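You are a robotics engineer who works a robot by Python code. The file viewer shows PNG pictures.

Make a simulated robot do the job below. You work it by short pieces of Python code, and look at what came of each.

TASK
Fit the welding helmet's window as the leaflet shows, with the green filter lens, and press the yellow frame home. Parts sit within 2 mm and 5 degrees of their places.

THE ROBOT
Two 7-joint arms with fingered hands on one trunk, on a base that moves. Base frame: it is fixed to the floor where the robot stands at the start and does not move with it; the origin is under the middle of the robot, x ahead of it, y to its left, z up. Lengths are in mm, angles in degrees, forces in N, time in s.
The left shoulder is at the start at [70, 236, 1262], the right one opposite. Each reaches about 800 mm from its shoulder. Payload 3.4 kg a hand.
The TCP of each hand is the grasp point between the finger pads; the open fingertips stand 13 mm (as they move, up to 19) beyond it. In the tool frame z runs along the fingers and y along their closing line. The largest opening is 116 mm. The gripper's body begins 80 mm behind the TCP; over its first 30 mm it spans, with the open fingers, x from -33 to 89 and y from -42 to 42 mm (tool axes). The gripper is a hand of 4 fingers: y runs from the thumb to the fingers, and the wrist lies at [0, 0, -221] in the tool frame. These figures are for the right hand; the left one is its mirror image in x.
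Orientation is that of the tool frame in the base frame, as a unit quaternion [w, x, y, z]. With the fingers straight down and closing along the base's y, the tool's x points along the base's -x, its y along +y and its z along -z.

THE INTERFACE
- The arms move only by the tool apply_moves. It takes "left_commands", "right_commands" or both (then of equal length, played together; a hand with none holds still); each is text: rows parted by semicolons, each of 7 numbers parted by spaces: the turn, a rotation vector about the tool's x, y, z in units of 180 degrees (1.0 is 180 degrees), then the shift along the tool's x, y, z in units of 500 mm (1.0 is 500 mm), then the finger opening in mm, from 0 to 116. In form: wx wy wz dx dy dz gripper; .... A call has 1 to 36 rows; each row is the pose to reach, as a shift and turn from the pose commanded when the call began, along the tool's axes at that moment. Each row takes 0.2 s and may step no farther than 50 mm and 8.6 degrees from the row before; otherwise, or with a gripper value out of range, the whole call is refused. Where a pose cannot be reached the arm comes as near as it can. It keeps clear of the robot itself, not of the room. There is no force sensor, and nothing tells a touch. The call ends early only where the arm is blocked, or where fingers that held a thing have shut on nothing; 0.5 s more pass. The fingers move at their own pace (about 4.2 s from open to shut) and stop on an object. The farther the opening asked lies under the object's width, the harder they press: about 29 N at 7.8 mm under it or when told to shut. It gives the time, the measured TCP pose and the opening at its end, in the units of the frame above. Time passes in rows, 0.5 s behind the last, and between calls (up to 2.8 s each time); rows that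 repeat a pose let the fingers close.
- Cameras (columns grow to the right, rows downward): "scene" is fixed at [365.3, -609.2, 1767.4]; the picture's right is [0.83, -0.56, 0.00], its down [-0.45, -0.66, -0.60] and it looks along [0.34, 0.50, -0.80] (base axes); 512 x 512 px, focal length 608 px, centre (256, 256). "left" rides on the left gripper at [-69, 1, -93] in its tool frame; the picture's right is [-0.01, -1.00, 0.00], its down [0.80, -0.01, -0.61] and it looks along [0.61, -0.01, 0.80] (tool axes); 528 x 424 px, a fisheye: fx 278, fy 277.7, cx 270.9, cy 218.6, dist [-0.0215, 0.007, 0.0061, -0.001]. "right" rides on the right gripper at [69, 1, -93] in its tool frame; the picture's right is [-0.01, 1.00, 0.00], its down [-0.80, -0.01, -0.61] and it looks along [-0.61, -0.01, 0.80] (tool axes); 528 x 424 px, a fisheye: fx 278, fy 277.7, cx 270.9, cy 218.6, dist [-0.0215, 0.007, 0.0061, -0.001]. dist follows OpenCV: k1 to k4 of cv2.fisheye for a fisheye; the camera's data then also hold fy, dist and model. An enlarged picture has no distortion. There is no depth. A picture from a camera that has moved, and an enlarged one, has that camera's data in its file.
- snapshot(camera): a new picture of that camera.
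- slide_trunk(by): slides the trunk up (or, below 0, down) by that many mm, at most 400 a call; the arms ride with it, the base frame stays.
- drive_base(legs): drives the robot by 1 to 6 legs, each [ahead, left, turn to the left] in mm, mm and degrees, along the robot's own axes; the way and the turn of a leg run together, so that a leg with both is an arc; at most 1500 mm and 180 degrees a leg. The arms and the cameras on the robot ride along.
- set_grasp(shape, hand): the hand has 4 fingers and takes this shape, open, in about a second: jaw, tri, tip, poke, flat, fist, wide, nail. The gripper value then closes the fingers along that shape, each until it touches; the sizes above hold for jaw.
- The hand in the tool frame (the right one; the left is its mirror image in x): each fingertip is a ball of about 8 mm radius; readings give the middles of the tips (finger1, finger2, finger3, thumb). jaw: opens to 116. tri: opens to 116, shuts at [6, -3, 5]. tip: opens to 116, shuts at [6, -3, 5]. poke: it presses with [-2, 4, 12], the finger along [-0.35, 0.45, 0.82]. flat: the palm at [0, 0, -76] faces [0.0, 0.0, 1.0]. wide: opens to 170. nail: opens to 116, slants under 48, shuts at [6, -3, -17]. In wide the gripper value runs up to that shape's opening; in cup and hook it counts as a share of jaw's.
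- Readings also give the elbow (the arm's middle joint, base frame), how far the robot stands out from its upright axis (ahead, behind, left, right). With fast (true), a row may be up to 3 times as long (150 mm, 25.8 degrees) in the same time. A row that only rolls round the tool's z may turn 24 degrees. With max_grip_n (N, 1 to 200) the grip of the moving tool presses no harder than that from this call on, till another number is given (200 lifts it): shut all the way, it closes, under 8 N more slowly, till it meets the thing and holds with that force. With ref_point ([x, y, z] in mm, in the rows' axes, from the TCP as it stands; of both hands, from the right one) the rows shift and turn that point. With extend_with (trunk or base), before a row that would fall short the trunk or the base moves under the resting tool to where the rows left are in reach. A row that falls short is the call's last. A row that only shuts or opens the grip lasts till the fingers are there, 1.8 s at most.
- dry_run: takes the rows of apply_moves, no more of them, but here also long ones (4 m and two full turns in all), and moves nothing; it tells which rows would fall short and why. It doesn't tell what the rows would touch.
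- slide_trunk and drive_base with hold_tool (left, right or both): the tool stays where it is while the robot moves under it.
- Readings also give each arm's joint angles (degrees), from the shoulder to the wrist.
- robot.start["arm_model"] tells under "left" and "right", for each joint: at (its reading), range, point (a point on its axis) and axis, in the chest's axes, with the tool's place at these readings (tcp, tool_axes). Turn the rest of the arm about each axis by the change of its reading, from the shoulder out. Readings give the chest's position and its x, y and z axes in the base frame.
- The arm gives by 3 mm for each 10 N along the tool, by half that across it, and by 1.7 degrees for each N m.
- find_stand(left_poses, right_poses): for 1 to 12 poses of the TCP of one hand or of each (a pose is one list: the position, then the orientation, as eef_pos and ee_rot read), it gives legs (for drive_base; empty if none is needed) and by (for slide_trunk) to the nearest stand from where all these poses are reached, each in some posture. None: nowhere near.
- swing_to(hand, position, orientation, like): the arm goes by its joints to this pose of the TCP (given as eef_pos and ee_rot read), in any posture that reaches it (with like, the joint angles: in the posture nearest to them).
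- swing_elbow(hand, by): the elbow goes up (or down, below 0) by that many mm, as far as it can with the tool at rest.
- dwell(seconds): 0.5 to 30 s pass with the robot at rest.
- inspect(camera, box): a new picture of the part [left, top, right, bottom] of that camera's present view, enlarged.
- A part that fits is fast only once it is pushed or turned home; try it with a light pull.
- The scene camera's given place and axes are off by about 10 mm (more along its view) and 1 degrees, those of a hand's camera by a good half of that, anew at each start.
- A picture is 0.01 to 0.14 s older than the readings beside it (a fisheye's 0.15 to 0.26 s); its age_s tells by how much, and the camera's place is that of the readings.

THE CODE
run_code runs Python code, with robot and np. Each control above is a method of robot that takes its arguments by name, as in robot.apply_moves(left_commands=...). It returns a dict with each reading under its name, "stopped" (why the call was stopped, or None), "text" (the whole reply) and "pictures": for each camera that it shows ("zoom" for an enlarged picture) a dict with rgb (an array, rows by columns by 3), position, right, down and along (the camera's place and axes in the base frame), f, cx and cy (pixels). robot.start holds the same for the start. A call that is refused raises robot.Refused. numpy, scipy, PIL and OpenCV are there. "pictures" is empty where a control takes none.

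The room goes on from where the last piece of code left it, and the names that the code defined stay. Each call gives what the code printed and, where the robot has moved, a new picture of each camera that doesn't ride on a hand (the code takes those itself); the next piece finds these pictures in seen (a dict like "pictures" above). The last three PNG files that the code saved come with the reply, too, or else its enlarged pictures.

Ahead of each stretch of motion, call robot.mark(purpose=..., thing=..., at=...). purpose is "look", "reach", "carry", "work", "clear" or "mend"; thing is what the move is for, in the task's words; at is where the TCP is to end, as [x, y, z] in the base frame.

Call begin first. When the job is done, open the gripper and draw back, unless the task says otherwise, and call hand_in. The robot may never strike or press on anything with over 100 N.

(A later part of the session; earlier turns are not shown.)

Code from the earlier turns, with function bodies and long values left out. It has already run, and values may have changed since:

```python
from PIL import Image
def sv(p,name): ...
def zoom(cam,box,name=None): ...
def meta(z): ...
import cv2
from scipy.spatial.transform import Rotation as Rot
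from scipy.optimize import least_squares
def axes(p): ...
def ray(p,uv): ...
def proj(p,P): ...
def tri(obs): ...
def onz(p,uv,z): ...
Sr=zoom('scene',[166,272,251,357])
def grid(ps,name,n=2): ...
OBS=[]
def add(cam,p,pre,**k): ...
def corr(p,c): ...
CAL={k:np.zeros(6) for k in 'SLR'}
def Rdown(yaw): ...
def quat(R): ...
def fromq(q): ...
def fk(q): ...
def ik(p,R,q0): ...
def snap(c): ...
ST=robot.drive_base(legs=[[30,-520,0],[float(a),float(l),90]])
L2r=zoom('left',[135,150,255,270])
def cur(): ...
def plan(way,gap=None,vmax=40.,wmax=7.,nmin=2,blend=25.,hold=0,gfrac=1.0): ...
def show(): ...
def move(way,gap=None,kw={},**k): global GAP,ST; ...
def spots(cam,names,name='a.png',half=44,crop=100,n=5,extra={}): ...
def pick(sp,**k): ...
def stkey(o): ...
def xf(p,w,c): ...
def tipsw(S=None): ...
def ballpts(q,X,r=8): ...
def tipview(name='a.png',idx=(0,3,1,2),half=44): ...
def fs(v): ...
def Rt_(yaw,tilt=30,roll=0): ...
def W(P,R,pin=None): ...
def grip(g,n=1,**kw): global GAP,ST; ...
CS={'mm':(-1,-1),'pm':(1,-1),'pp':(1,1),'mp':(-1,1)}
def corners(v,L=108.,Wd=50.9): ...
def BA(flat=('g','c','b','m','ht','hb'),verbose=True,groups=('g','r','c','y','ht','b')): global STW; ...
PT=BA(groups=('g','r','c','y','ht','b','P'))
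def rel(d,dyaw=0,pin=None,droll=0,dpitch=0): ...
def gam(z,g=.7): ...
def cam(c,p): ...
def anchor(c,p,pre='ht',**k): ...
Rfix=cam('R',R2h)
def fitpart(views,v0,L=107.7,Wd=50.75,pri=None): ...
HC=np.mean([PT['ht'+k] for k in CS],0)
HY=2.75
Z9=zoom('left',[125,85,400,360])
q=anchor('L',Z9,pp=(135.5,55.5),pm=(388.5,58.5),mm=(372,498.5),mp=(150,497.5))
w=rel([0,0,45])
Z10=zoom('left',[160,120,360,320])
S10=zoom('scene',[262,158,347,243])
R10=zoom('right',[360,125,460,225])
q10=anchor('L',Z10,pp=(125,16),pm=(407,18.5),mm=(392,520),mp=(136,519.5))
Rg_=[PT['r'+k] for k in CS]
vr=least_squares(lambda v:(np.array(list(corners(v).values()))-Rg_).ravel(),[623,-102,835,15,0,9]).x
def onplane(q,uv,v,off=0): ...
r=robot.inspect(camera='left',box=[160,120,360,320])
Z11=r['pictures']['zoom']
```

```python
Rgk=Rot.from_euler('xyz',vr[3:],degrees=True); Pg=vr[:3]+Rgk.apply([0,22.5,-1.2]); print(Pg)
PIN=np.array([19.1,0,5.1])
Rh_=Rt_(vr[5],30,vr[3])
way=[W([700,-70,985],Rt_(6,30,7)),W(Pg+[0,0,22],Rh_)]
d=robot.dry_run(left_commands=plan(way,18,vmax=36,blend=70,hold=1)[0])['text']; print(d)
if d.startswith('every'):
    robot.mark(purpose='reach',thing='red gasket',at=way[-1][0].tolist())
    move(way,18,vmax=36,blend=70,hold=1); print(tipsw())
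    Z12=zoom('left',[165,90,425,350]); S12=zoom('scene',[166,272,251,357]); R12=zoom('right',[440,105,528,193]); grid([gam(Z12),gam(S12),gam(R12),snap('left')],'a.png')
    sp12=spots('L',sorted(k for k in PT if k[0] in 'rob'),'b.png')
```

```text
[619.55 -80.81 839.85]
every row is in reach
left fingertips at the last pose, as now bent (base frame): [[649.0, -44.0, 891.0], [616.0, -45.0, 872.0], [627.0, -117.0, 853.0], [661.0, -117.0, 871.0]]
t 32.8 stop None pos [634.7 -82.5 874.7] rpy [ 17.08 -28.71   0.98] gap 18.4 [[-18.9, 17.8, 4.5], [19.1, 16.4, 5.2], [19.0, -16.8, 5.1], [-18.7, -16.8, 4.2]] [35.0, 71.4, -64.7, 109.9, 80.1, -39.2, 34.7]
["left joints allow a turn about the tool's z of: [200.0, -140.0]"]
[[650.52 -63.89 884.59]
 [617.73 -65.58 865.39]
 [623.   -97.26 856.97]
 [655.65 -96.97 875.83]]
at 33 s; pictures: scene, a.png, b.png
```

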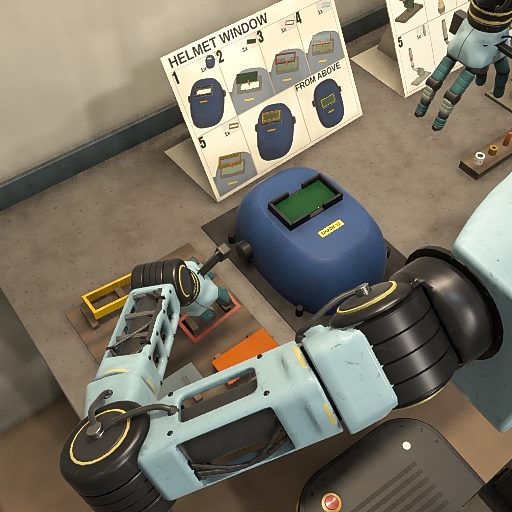

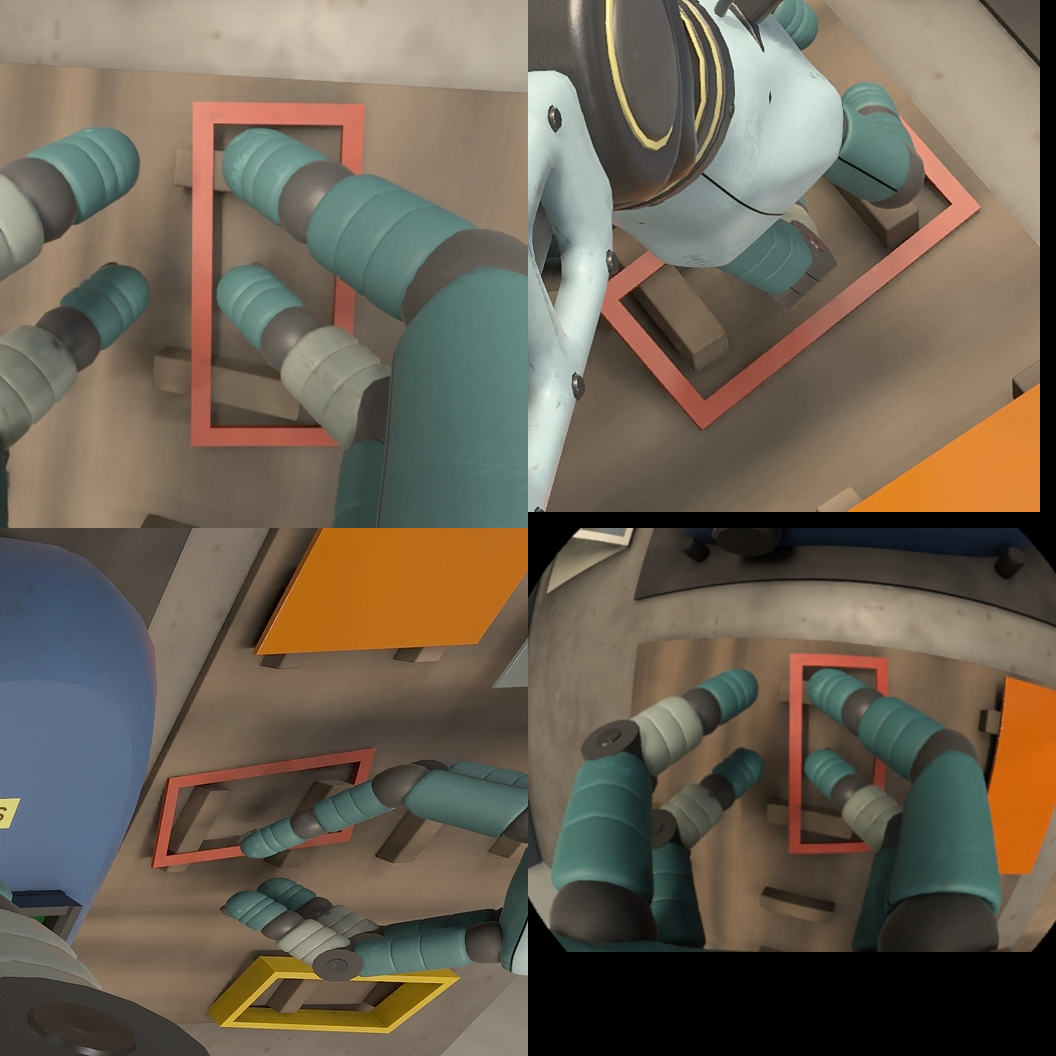

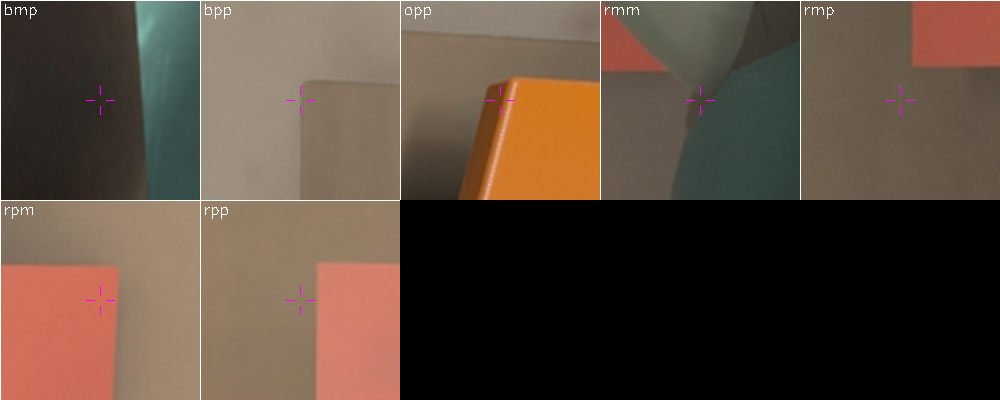

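```python
def anchorN(obs,sr=.2,st=1.5):
    q0=corr(obs[0][0],CAL['L']); c=q0['position']
    s=least_squares(lambda w:np.r_[np.concatenate([proj(xf(corr(p,CAL['L']),w,c),X)[0]-uv for p,X,uv in obs])/1.,w[:3]/sr,w[3:]/st],np.zeros(6))
    print('anchor',s.x,'res',np.abs(s.fun[:-6]).max()); return s.x,c
def appw(wc,X): w,c=wc; return Rot.from_rotvec(np.radians(w[:3])).apply(X-c)+c+w[3:]
n=len(OBS); pick(sp12,bpp=(303,80),opp=(514,78),rmp=(913,67),rpm=(119,266),rpp=(316,262))
wc=anchorN([(o[1],PT[o[2]],o[3]) for o in OBS[n:]]); T=appw(wc,tipsw()); print(T,T[1:3].mean(0)-Pg)
def overlay(z,q,T,r=8):
    im=cv2.resize(gam(z),None,fx=2,fy=2,interpolation=cv2.INTER_CUBIC)
    for X in T:
        for p in ballpts(q,X,r): cv2.circle(im,tuple(int(round(2*x+.5)) for x in p),1,(255,0,255),-1)
    return im
def rcam(z):
    q=dict(Rfix); q.update({k:z[k] for k in ('f','cx','cy')}); return q
im=overlay(R12,rcam(R12),T)
for p in proj(rcam(R12),[PT[k] for k in PT if k[0] in 'ry']): cv2.circle(im,tuple(int(round(2*x+.5)) for x in p),2,(0,255,255),-1)
Image.fromarray(im).save('a.png')
Image.fromarray(overlay(Z12,corr(Z12,CAL['L']),tipsw())).save('b.png')
```

```text
anchor [-0.05  0.19  0.07 -1.32  0.6   0.15] res 0.7945129619836848
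[[648.83 -63.38 884.7 ]
 [615.98 -65.13 865.61]
 [621.26 -96.81 857.2 ]
 [653.97 -96.46 875.95]] [-0.93 -0.16 21.56]
at 33 s; pictures: a.png, b.png
```

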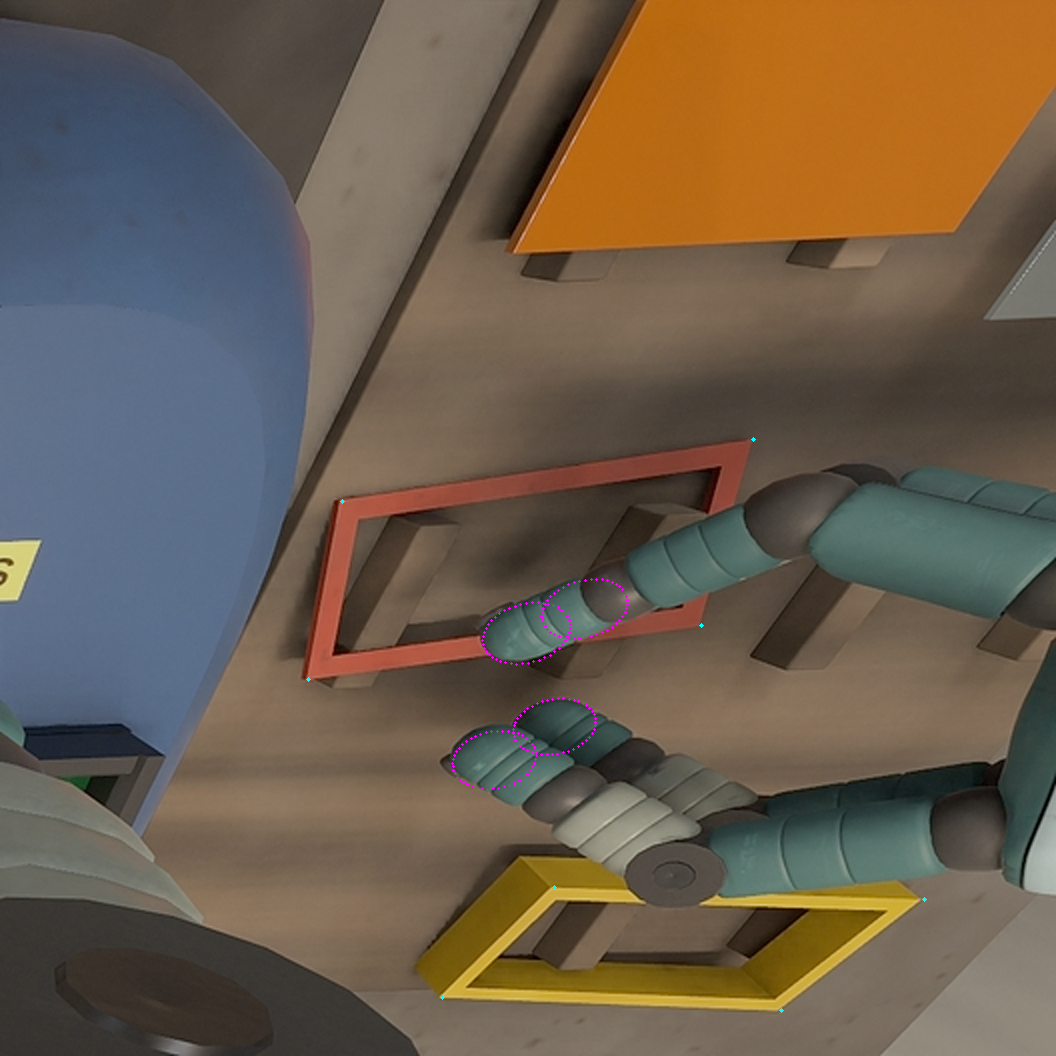

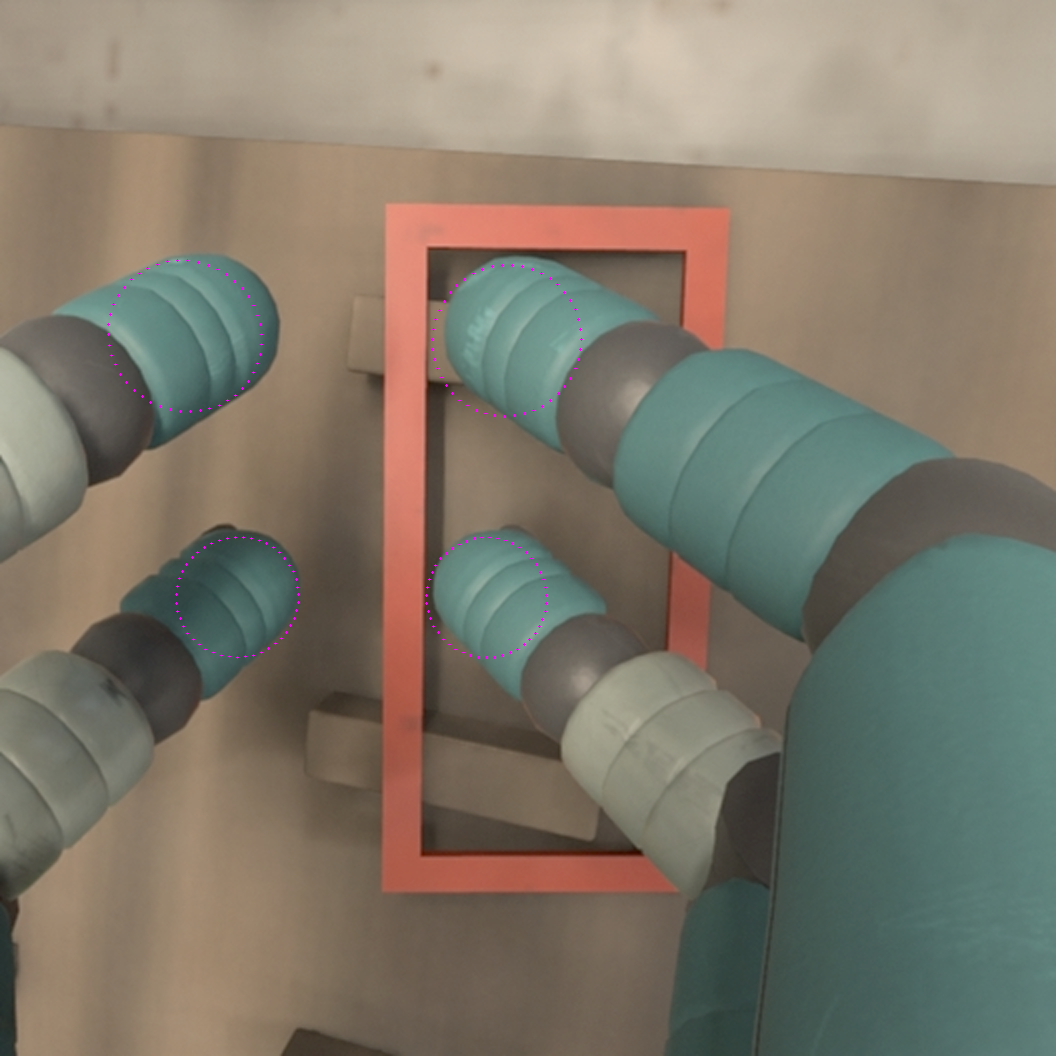

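```python
w=rel([0.4,0.6,-21.6]); robot.mark(purpose='reach',thing='red gasket',at=w[0].tolist())
move([w],vmax=10,hold=1)
Z13=zoom('left',[165,85,435,355]); R13=zoom('right',[440,105,528,193]); grid([gam(Z13),gam(R13)],'a.png')
sp13=spots('L',['rmp','rpp','rpm','opp','bpp'],'b.png')
```

```text
t 33.8 stop None pos [635.2 -82.4 854.8] rpy [ 16.87 -28.92   0.88] gap 18.4 [[-18.9, 17.8, 4.5], [19.1, 16.4, 5.2], [19.0, -16.8, 5.1], [-18.7, -16.8, 4.2]] [33.5, 69.1, -65.6, 106.9, 79.2, -37.4, 33.3]
["left joints allow a turn about the tool's z of: [200.0, -140.0]"]
at 34 s; pictures: scene, a.png, b.png
```

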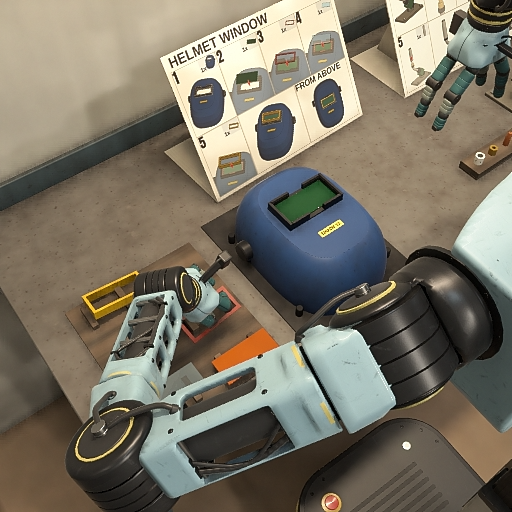

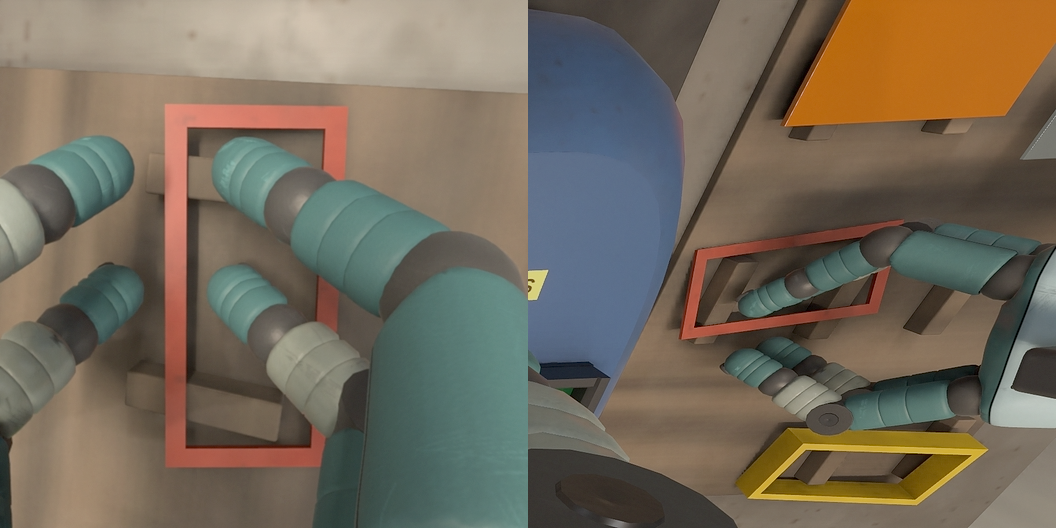

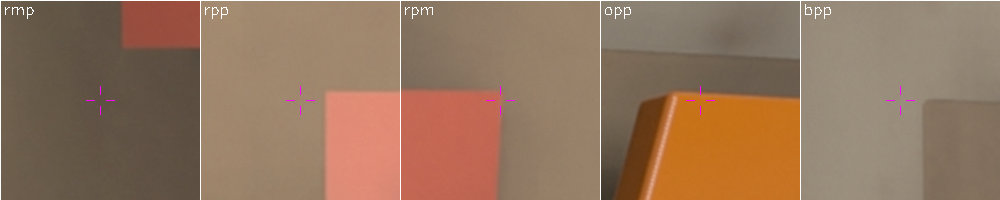

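```python
n=len(OBS); pick(sp13,rmp=(122,48),rpp=(325,91),rpm=(502,90),opp=(674,92),bpp=(925,100))
wc=anchorN([(o[1],PT[o[2]],o[3]) for o in OBS[n:]]); T=appw(wc,tipsw()); e=T[1:3].mean(0)-Pg; print(e)
if abs(e[2])<0.9:
    grip(0,n=2,max_grip_n=7)
    Z14=zoom('left',[165,85,435,355]); R14=zoom('right',[440,105,528,193]); grid([gam(Z14),gam(R14)],'a.png')
```

```text
anchor [-0.02  0.17 -0.03 -0.68  0.09  2.75] res 0.7702884572623248
[ 0.37 -0.44  4.21]
at 34 s; pictures: none, as the robot has not moved
```

```python
def wait(s=0.5):
    global ST
    ST=robot.dwell(seconds=s); show()
wait()
sp13=spots('L',['rmp','rpp','rpm','opp','bpp'],'b.png')
```

```text
t 34.3 stop None pos [635.3 -82.4 854.9] rpy [ 17.11 -28.69   0.85] gap 18.4 [[-18.9, 17.8, 4.5], [19.1, 16.4, 5.2], [19.0, -16.8, 5.1], [-18.7, -16.8, 4.2]] [33.5, 69.1, -65.6, 106.9, 79.1, -37.4, 33.4]
at 34 s; pictures: scene, b.png
```

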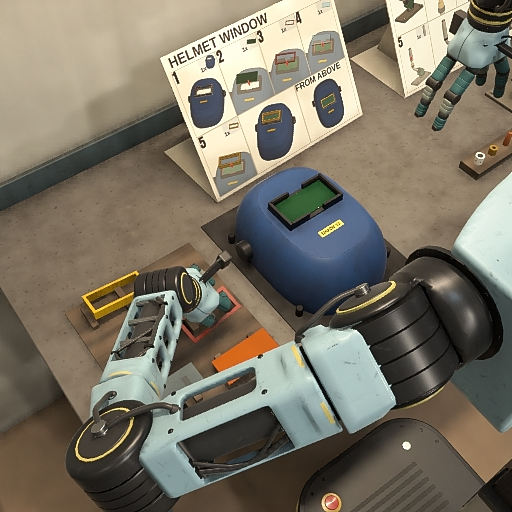

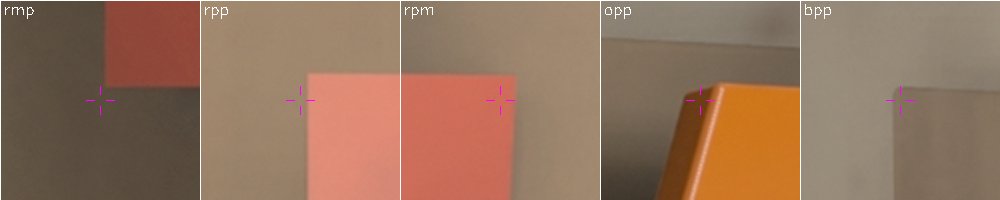

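```python
del OBS[n:]
pick(sp13,rmp=(105,87),rpp=(307,73),rpm=(516,75),opp=(723,83),bpp=(895,87))
wc=anchorN([(o[1],PT[o[2]],o[3]) for o in OBS[n:]]); T=appw(wc,tipsw()); e=T[1:3].mean(0)-Pg; print(e)
R13=zoom('right',[440,105,528,193]); Image.fromarray(overlay(R13,rcam(R13),T)[400:1000,250:900]).save('a.png')
```

```text
anchor [ 0.02  0.23  0.05 -0.51  0.33 -0.67] res 0.8322691216914109
[ 0.43 -0.13  1.  ]
at 34 s; pictures: a.png
```

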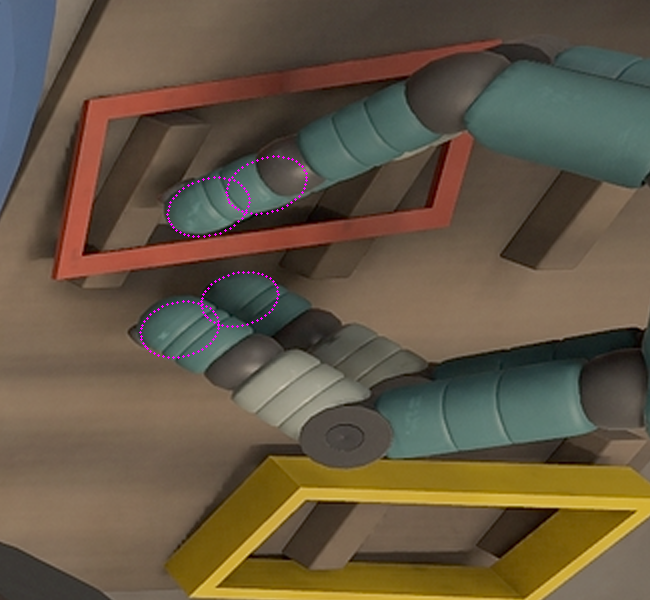

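```python
w=rel([-0.3,0.3,-0.9]); robot.mark(purpose='reach',thing='red gasket',at=w[0].tolist())
row=plan([w],0,nmin=1)[0].split(';')[-1]
ST=robot.apply_moves(left_commands=';'.join([row]*3),max_grip_n=7); GAP=0; show(); wait()
Z14=zoom('left',[165,85,435,355]); R14=zoom('right',[440,105,528,193]); grid([gam(Z14),gam(R14)],'a.png')
```

```text
t 35.8 stop None pos [635.7 -82.  854.4] rpy [ 17.11 -28.69   0.85] gap 1.1 [[-19.5, 5.0, 4.3], [19.7, 9.7, 5.2], [18.6, -9.2, 5.7], [-19.6, -7.4, 3.5]] [33.6, 68.9, -65.6, 106.8, 79.0, -37.4, 33.4]
["left joints allow a turn about the tool's z of: [200.0, -140.0]"]
t 36.3 stop None pos [635.7 -82.1 854.4] rpy [ 17.11 -28.69   0.85] gap 1.1 [[-19.5, 5.0, 4.3], [19.7, 9.7, 5.2], [18.6, -9.2, 5.7], [-19.6, -7.4, 3.5]] [33.6, 68.9, -65.6, 106.8, 79.0, -37.4, 33.4]
at 36 s; pictures: scene, a.png
```

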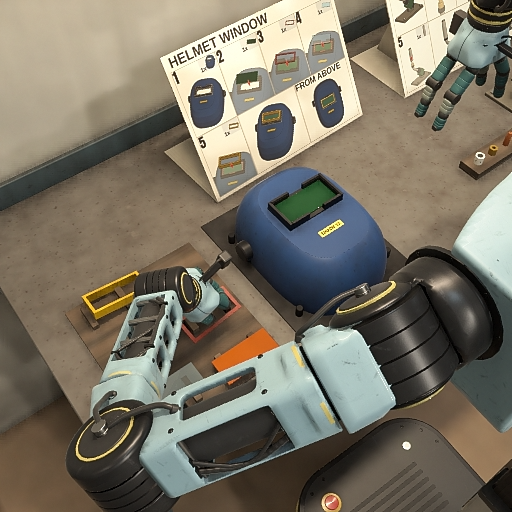

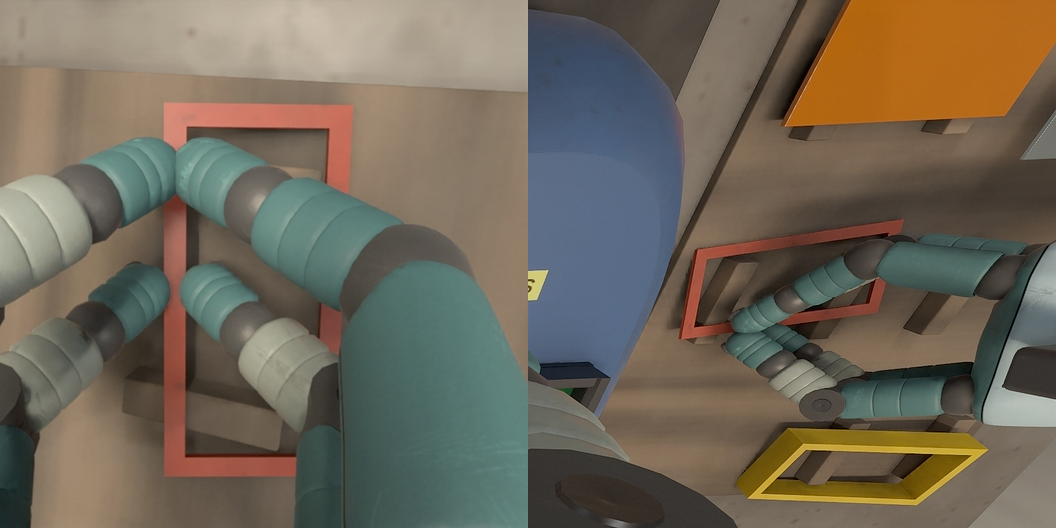

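```python
w=rel([0,-2,22]); robot.mark(purpose='carry',thing='red gasket',at=w[0].tolist())
move([w],vmax=8)
Z15=zoom('left',[165,85,435,355]); R15=zoom('right',[440,105,528,193]); grid([gam(Z15),gam(R15)],'a.png')
```

```text
t 37.6 stop None pos [635.6 -84.1 875.7] rpy [ 17.11 -28.69   0.85] gap 0.7 [[-19.5, 5.0, 4.3], [19.7, 9.7, 5.2], [18.6, -9.2, 5.7], [-18.5, -7.9, 4.7]] [34.5, 71.3, -64.3, 110.2, 79.6, -39.3, 35.1]
["left joints allow a turn about the tool's z of: [200.0, -140.0]"]
at 38 s; pictures: scene, a.png
```

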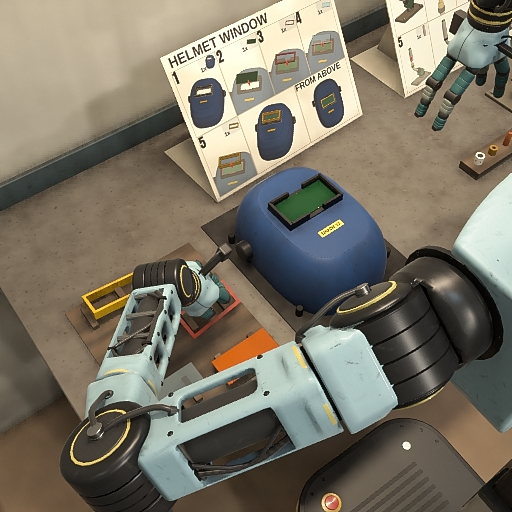

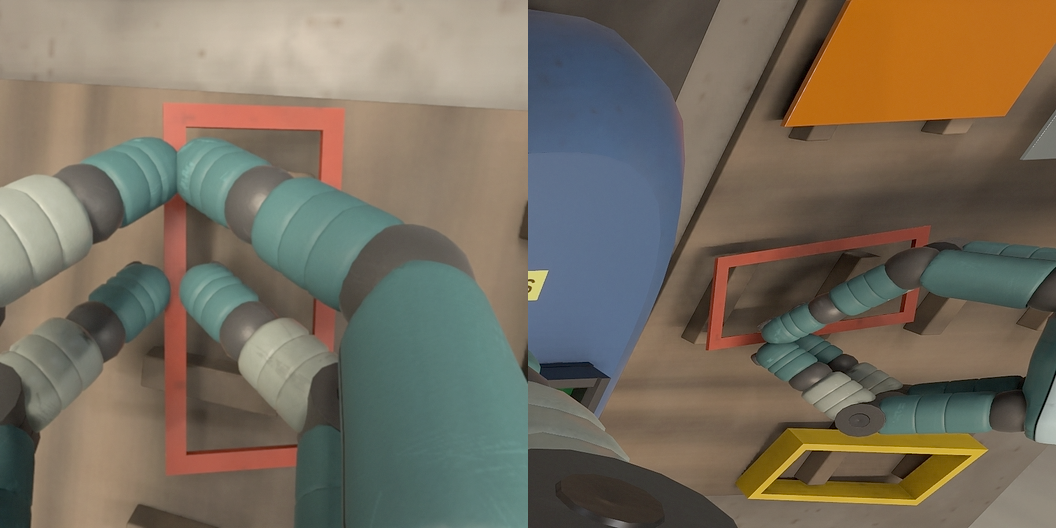

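```python
wait(0.6)
Z16=zoom('left',[165,85,435,355]); R16=zoom('right',[440,105,528,193]); S16=zoom('scene',[166,272,251,357]); grid([gam(Z16),gam(R16),gam(S16)],'a.png')
def redmask(z):
    a=z['rgb'].astype(float); return (a[...,0]-a[...,1])/(a.sum(2)+20)>0.15
for z in (Z14,Z15,Z16):
    m=redmask(z); print([np.where(m[r])[0][[0,-1]] for r in (115,120)],[np.where(m[:,c])[0][[0,-1]] for c in (175,290)])
```

```text
t 38.2 stop None pos [635.6 -84.1 875.8] rpy [ 17.11 -28.69   0.85] gap 0.7 [[-19.5, 5.0, 4.3], [19.7, 9.7, 5.2], [18.6, -9.2, 5.7], [-18.5, -7.9, 4.7]] [34.5, 71.4, -64.3, 110.2, 79.6, -39.3, 35.0]
[array([163, 352]), array([164, 352])] [array([102, 476]), array([104, 476])]
[array([162, 344]), array([163, 344])] [array([102, 475]), array([106, 466])]
[array([162, 344]), array([163, 344])] [array([102, 474]), array([106, 466])]
at 38 s; pictures: scene, a.png
```

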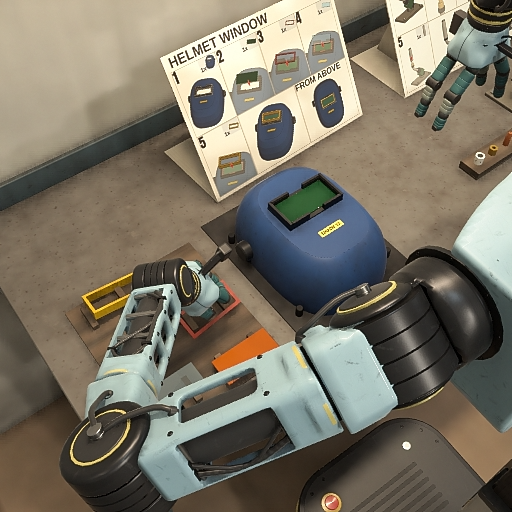

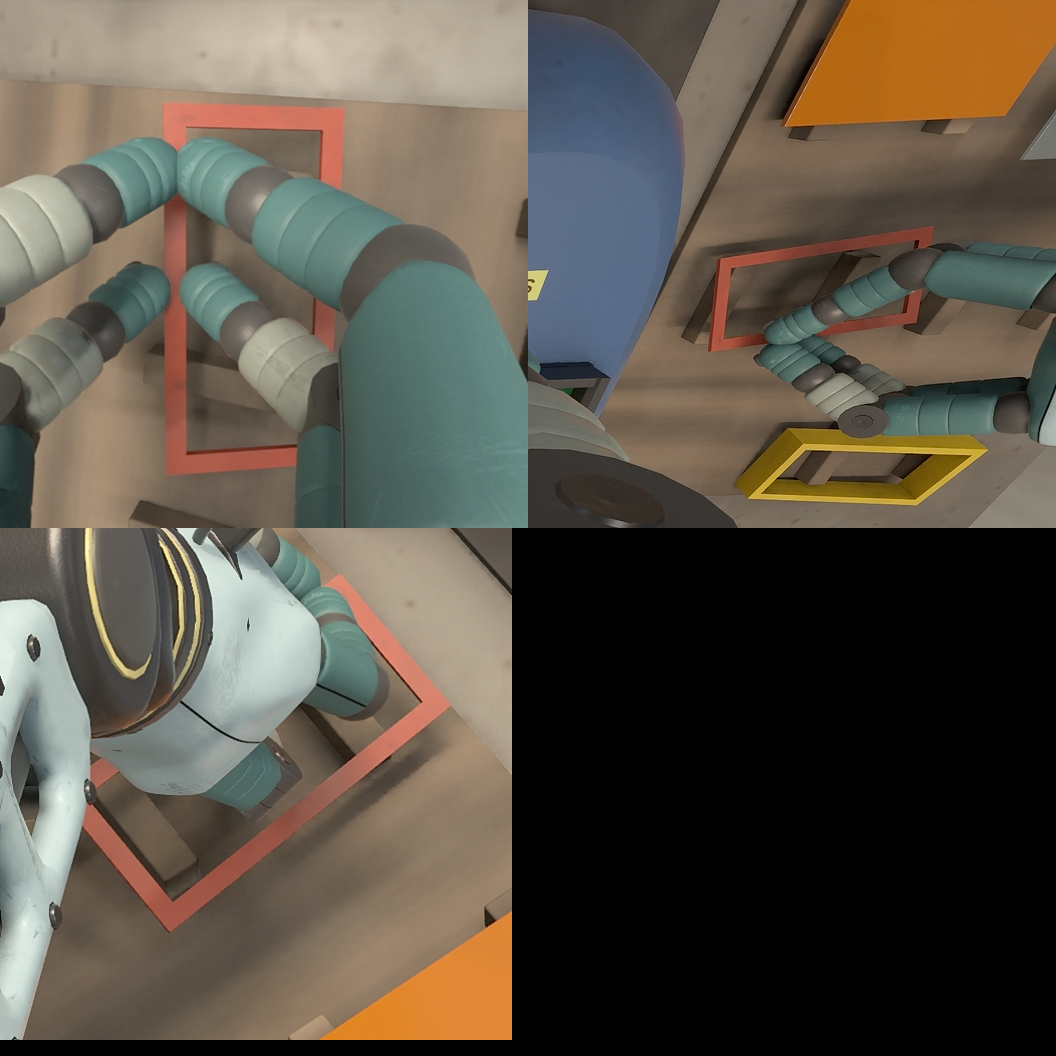

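```python
v=fitpart([(corr(Z16,CAL['L']),dict(pp=(162.5,102),pm=(344.5,107.5),mp=(166.5,475)))],vr+[0,-2,22,6,0,0],108,51)
v2=fitpart([(cam('S',S16),dict(pp=(339,47),pm=(451,178),mm=(169,404))),(rcam(R16),dict(pm=(191,258),mm=(405,227),pp=(182,351)))],vr+[0,-2,22,6,0,0],108,51)
def inhand(v):
    p,R=cur(); return R.inv().apply(v[:3]-p),R.inv()*Rot.from_euler('xyz',v[3:],degrees=True)
def Wp(H,pos,eul):
    R=Rot.from_euler('xyz',eul,degrees=True)*H[1].inv(); return (np.array(pos,float)-R.apply(H[0]),R)
H=inhand((v+v2)/2)
way=[Wp(H,[680,-88,985],[14,0,6]),Wp(H,[835,-61,985],[7,0,HY]),Wp(H,[HC[0],HC[1],965],[7,0,HY])]
print(way[-1][0],(way[-1][1]*Rdown(0).inv()).as_euler('xyz',degrees=True))
d=robot.dry_run(left_commands=plan(way,vmax=28,blend=60)[0])['text']; print(d)
if d.startswith('every') and np.abs(v-v2).max()<3:
    robot.mark(purpose='carry',thing='red gasket',at=way[-1][0].tolist())
    move(way,vmax=28,blend=60); wait()
    Z17=zoom('left',[165,85,445,365]); S17=zoom('scene',[262,152,347,237]); R17=zoom('right',[360,125,460,225]); grid([gam(Z17),gam(S17),gam(R17)],'a.png')
```

```text
part [ 623.17 -103.83  853.75   21.86   -1.35    9.2 ] res 0.07134584367754503
part [ 622.89 -103.26  852.97   20.97   -0.15    9.3 ] res 1.0668753639493502
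[874.42 -36.83 982.26] [  0.62 -29.07   2.26]
every row is in reach
left fingertips at the last pose, as now bent (base frame): [[893.0, -30.0, 988.0], [860.0, -28.0, 969.0], [861.0, -45.0, 969.0], [893.0, -43.0, 988.0]]
t 42.8 stop None pos [874.7 -37.8 983.7] rpy [  0.83 -28.98   2.27] gap 0.4 [[-19.5, 5.0, 4.3], [19.7, 9.7, 5.2], [18.6, -9.2, 5.7], [-18.5, -7.9, 4.7]] [61.4, 27.8, -68.5, 92.6, 79.0, -71.9, 59.0]
["left joints allow a turn about the tool's z of: [230.0, -140.0]"]
t 43.3 stop None pos [874.5 -37.8 983.8] rpy [  0.8  -29.09   2.4 ] gap 1.0 [[-19.3, 4.9, 4.1], [19.7, 9.7, 5.2], [18.6, -9.2, 5.7], [-18.5, -7.9, 4.7]] [61.4, 27.9, -68.5, 92.6, 79.0, -72.0, 59.0]
at 43 s; pictures: scene, a.png
```

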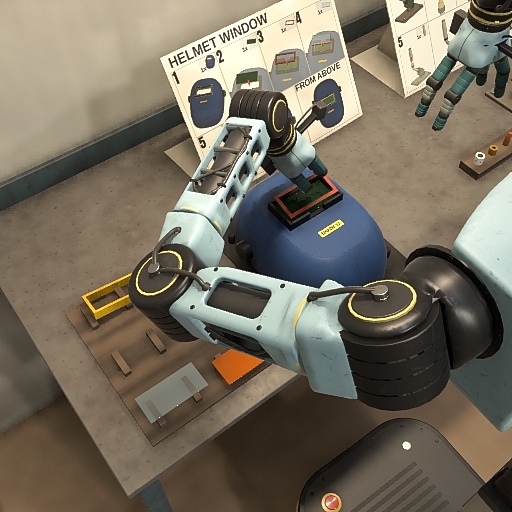

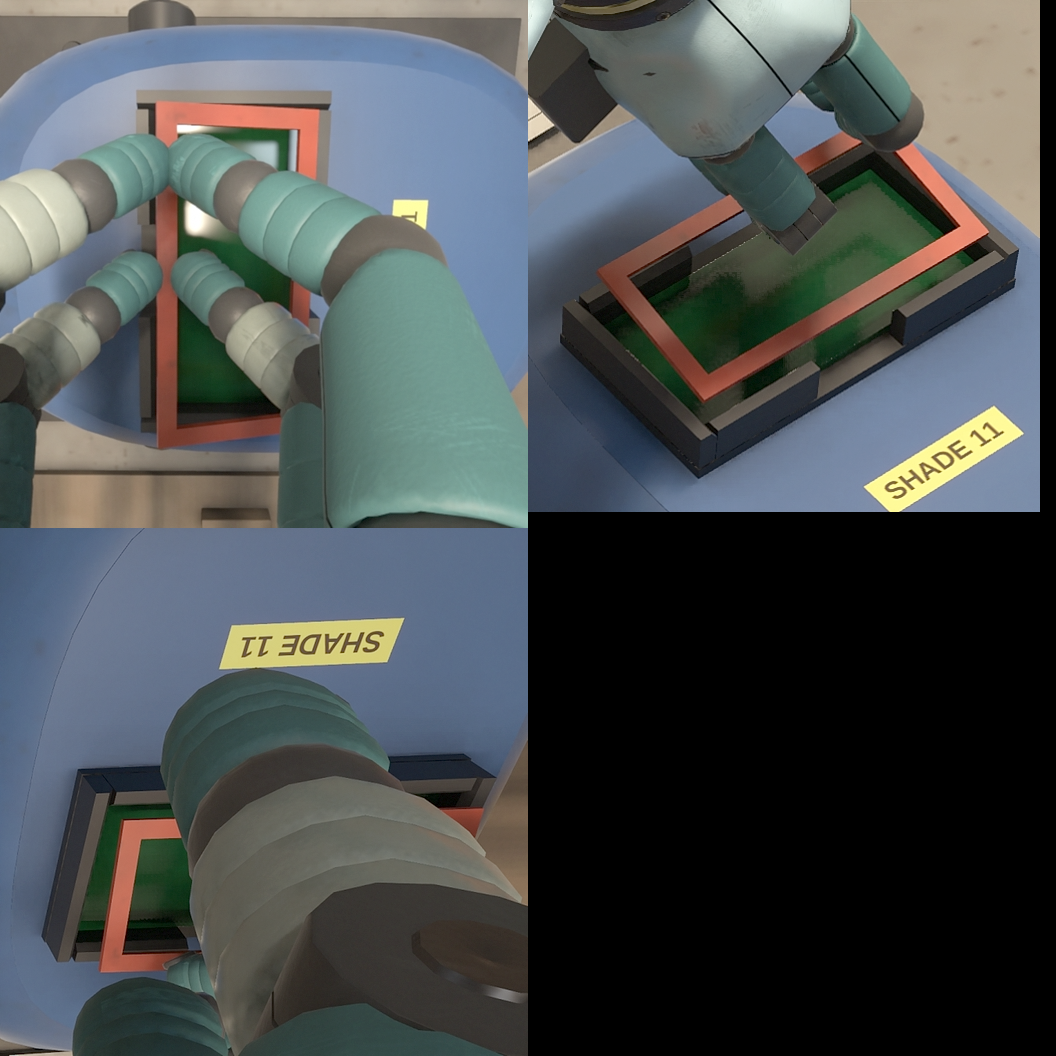

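```python
q=anchor('L',Z17,pp=(136.5,89.5),pm=(331.5,91),mp=(141,432.5))
v=fitpart([(q,dict(pp=(154.5,101.5),pm=(319.5,109),mp=(158,447.5))),(cam('S',S17),dict(mp=(69,271),mm=(176,400),pm=(461,232))),(Rfix,dict(pm=(124,293),pp=(101,444)))],[*HC[:2],965,7,0,HY],108,51)
print(corners(v,108,51)); print(tipsw())
```

```text
anchor [-0.1  -0.   -0.   -0.85 -0.89 -0.07] res 0.4003805139002452
part [859.07 -60.67 963.64  11.63   0.08   2.76] res 2.293510501913744
{'mm': array([806.32, -88.22, 958.58]), 'pm': array([914.2 , -83.02, 958.42]), 'pp': array([911.81, -33.13, 968.71]), 'mp': array([803.94, -38.32, 968.86])}
[[893.1  -32.06 989.66]
 [859.35 -28.65 969.8 ]
 [861.47 -47.47 969.67]
 [893.32 -44.85 988.59]]
at 43 s; pictures: none, as the robot has not moved
```

```python
w1=rel([0.55,1.1,-6],droll=-3); w=rel([0.55,1.1,-18],droll=-4); robot.mark(purpose='carry',thing='red gasket',at=w[0].tolist())
move([w1,w],vmax=5,blend=4); wait()
Z18=zoom('left',[165,85,445,365]); S18=zoom('scene',[262,158,347,243]); R18=zoom('right',[360,125,460,225]); grid([gam(Z18),gam(S18),gam(R18)],'a.png')
```

```text
t 44.8 stop None pos [874.5 -34.4 964. ] rpy [ -3.63 -28.73   4.48] gap 0.9 [[-19.3, 4.9, 4.1], [19.7, 9.7, 5.2], [18.6, -9.2, 5.7], [-18.5, -7.9, 4.7]] [60.6, 25.4, -68.6, 86.6, 81.4, -72.8, 56.0]
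["left joints allow a turn about the tool's z of: [220.0, -120.0]"]
t 45.3 stop None pos [874.5 -34.4 964. ] rpy [ -3.63 -28.73   4.48] gap 0.6 [[-18.4, 4.9, 4.6], [19.7, 9.7, 5.2], [18.6, -9.2, 5.7], [-18.5, -7.9, 4.7]] [60.6, 25.4, -68.6, 86.6, 81.4, -72.8, 56.0]
at 45 s; pictures: scene, a.png
```

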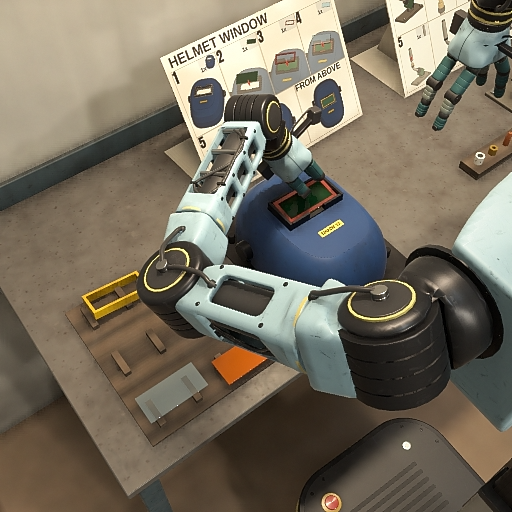

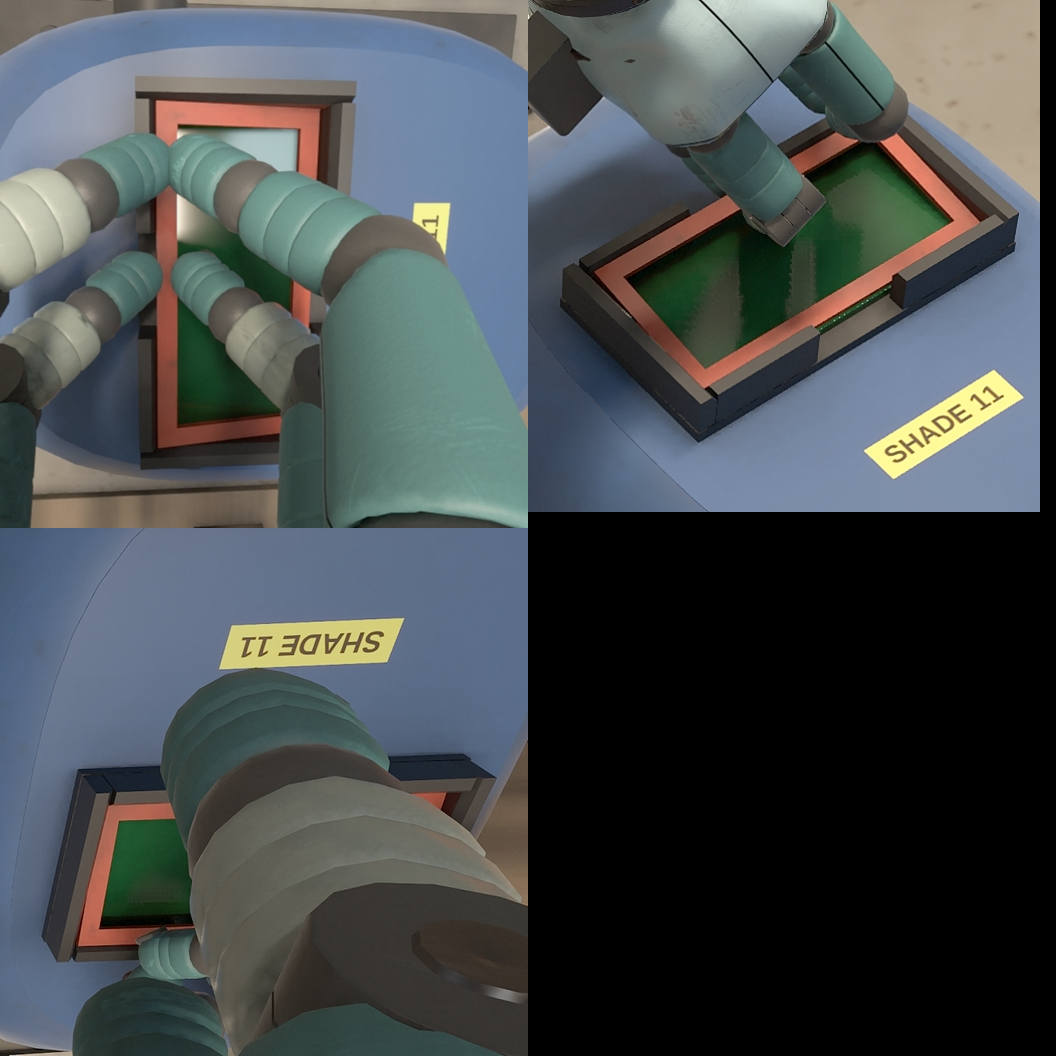

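```python
q=anchor('L',Z18,pp=(134.5,75.5),pm=(356,80.5),mp=(140,469.5))
v=fitpart([(q,dict(pp=(154.5,101),pm=(319.5,109),mp=(158,447.5))),(cam('S',S18),dict(mp=(66,272))),(Rfix,dict(pp=(80,419)))],[*HC[:2],947,7,0,HY],108,51)
if np.abs(v[:2]-HC[:2]).max()<1.1:
    w=rel([0,0,40]); robot.mark(purpose='clear',thing='red gasket',at=w[0].tolist())
    grip(16); move([w],vmax=20)
    Z19=zoom('left',[165,85,445,365]); S19=zoom('scene',[262,158,347,243]); R19=zoom('right',[360,125,460,225]); grid([gam(Z19),gam(S19),gam(R19)],'a.png')
```

```text
anchor [-0.02 -0.1  -0.05  0.19 -0.12 -0.94] res 0.2907018821106533
part [859.77 -58.83 947.32   7.61  -0.29   2.89] res 1.3298884578525474
t 46.3 stop None pos [874.6 -34.4 963.9] rpy [ -3.73 -28.73   4.39] gap 15.6 [[-19.0, 15.7, 5.1], [19.1, 16.3, 3.2], [19.1, -15.9, 4.6], [-19.4, -15.7, 5.6]] [60.5, 25.4, -68.6, 86.6, 81.4, -72.8, 56.0]
["left joints allow a turn about the tool's z of: [220.0, -120.0]"]
t 47.4 stop None pos [ 875.1  -35.3 1005. ] rpy [ -3.51 -28.73   4.45] gap 15.7 [[-19.0, 15.7, 5.1], [19.1, 16.3, 3.2], [19.1, -15.9, 4.6], [-19.4, -15.7, 5.6]] [63.6, 25.8, -66.4, 89.3, 83.2, -76.8, 58.8]
["left joints allow a turn about the tool's z of: [230.0, -110.0]"]
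at 47 s; pictures: scene, a.png
```

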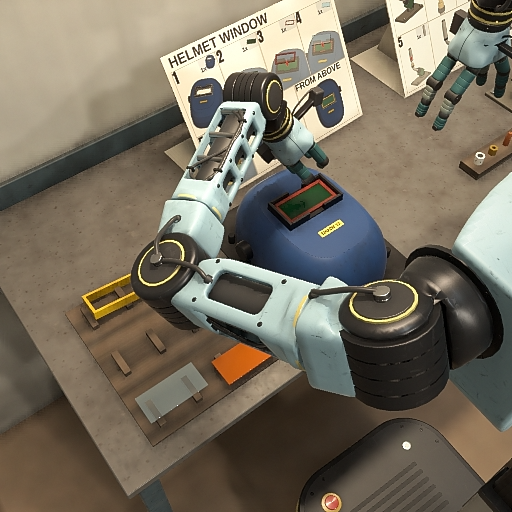

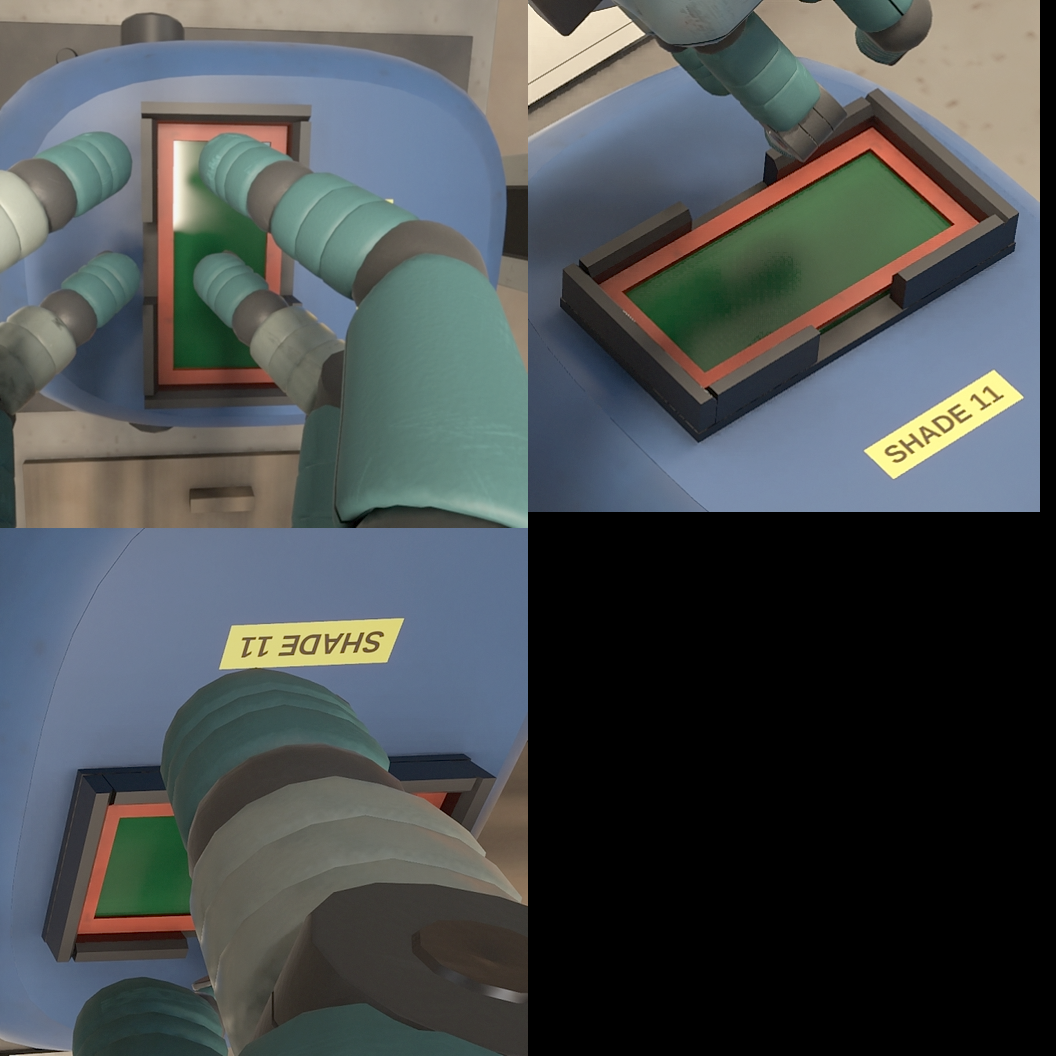

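```python
vK=fitpart([(cam('S',S19),dict(mp=(94,291),mm=(177,375),pm=(424,227),pp=(342,148))),(Rfix,dict(pm=(118,289),pp=(95,390)))],[*HC[:2],944,0,0,HY],96,39)
Pc=np.mean([PT['c'+k] for k in CS],0)-[0,0,1.0]
way=[W([690,-112,985],Rt_(2.86)),W(Pc+[0,0,24],Rt_(2.86))]
d=robot.dry_run(left_commands=plan(way,64,blend=70)[0])['text']; print(d)
if d.startswith('every'):
    robot.mark(purpose='reach',thing='clear cover plate',at=way[-1][0].tolist())
    move(way,64,blend=70,kw=dict(max_grip_n=12)); wait(); print(tipsw())
    grid([snap('left'),zoom('scene',[128,350,213,435])],'a.png')
    sp20=spots('L',sorted(k for k in PT if k[0] in 'cyt' or k=='bmm'),'b.png')
```

```text
part [859.42 -59.73 943.27   1.85   0.41   2.92] res 1.6129958186937756
every row is in reach
left fingertips at the last pose, as now bent (base frame): [[528.0, -177.0, 880.0], [494.0, -179.0, 862.0], [497.0, -211.0, 861.0], [529.0, -209.0, 880.0]]
t 51.5 stop None pos [ 510.7 -194.2  876.5] rpy [ -0.07 -30.38   2.87] gap 64.6 [[-19.0, 39.8, 5.5], [18.9, 40.0, 3.9], [19.0, -40.0, 4.9], [-19.3, -39.5, 5.3]] [26.9, 91.4, -64.2, 105.2, 118.7, -49.7, -4.8]
["left joints allow a turn about the tool's z of: [160.0, -170.0]"]
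t 52.0 stop None pos [ 510.8 -194.2  876.6] rpy [ -0.07 -30.38   2.87] gap 64.6 [[-19.0, 39.8, 5.5], [18.9, 40.0, 3.9], [19.0, -40.0, 4.9], [-19.3, -39.5, 5.3]] [26.9, 91.4, -64.2, 105.2, 118.7, -49.7, -4.8]
[[ 527.98 -153.5   881.42]
 [ 494.51 -154.97  863.64]
 [ 498.88 -234.85  862.8 ]
 [ 532.06 -232.69  881.83]]
at 52 s; pictures: scene, a.png, b.png
```

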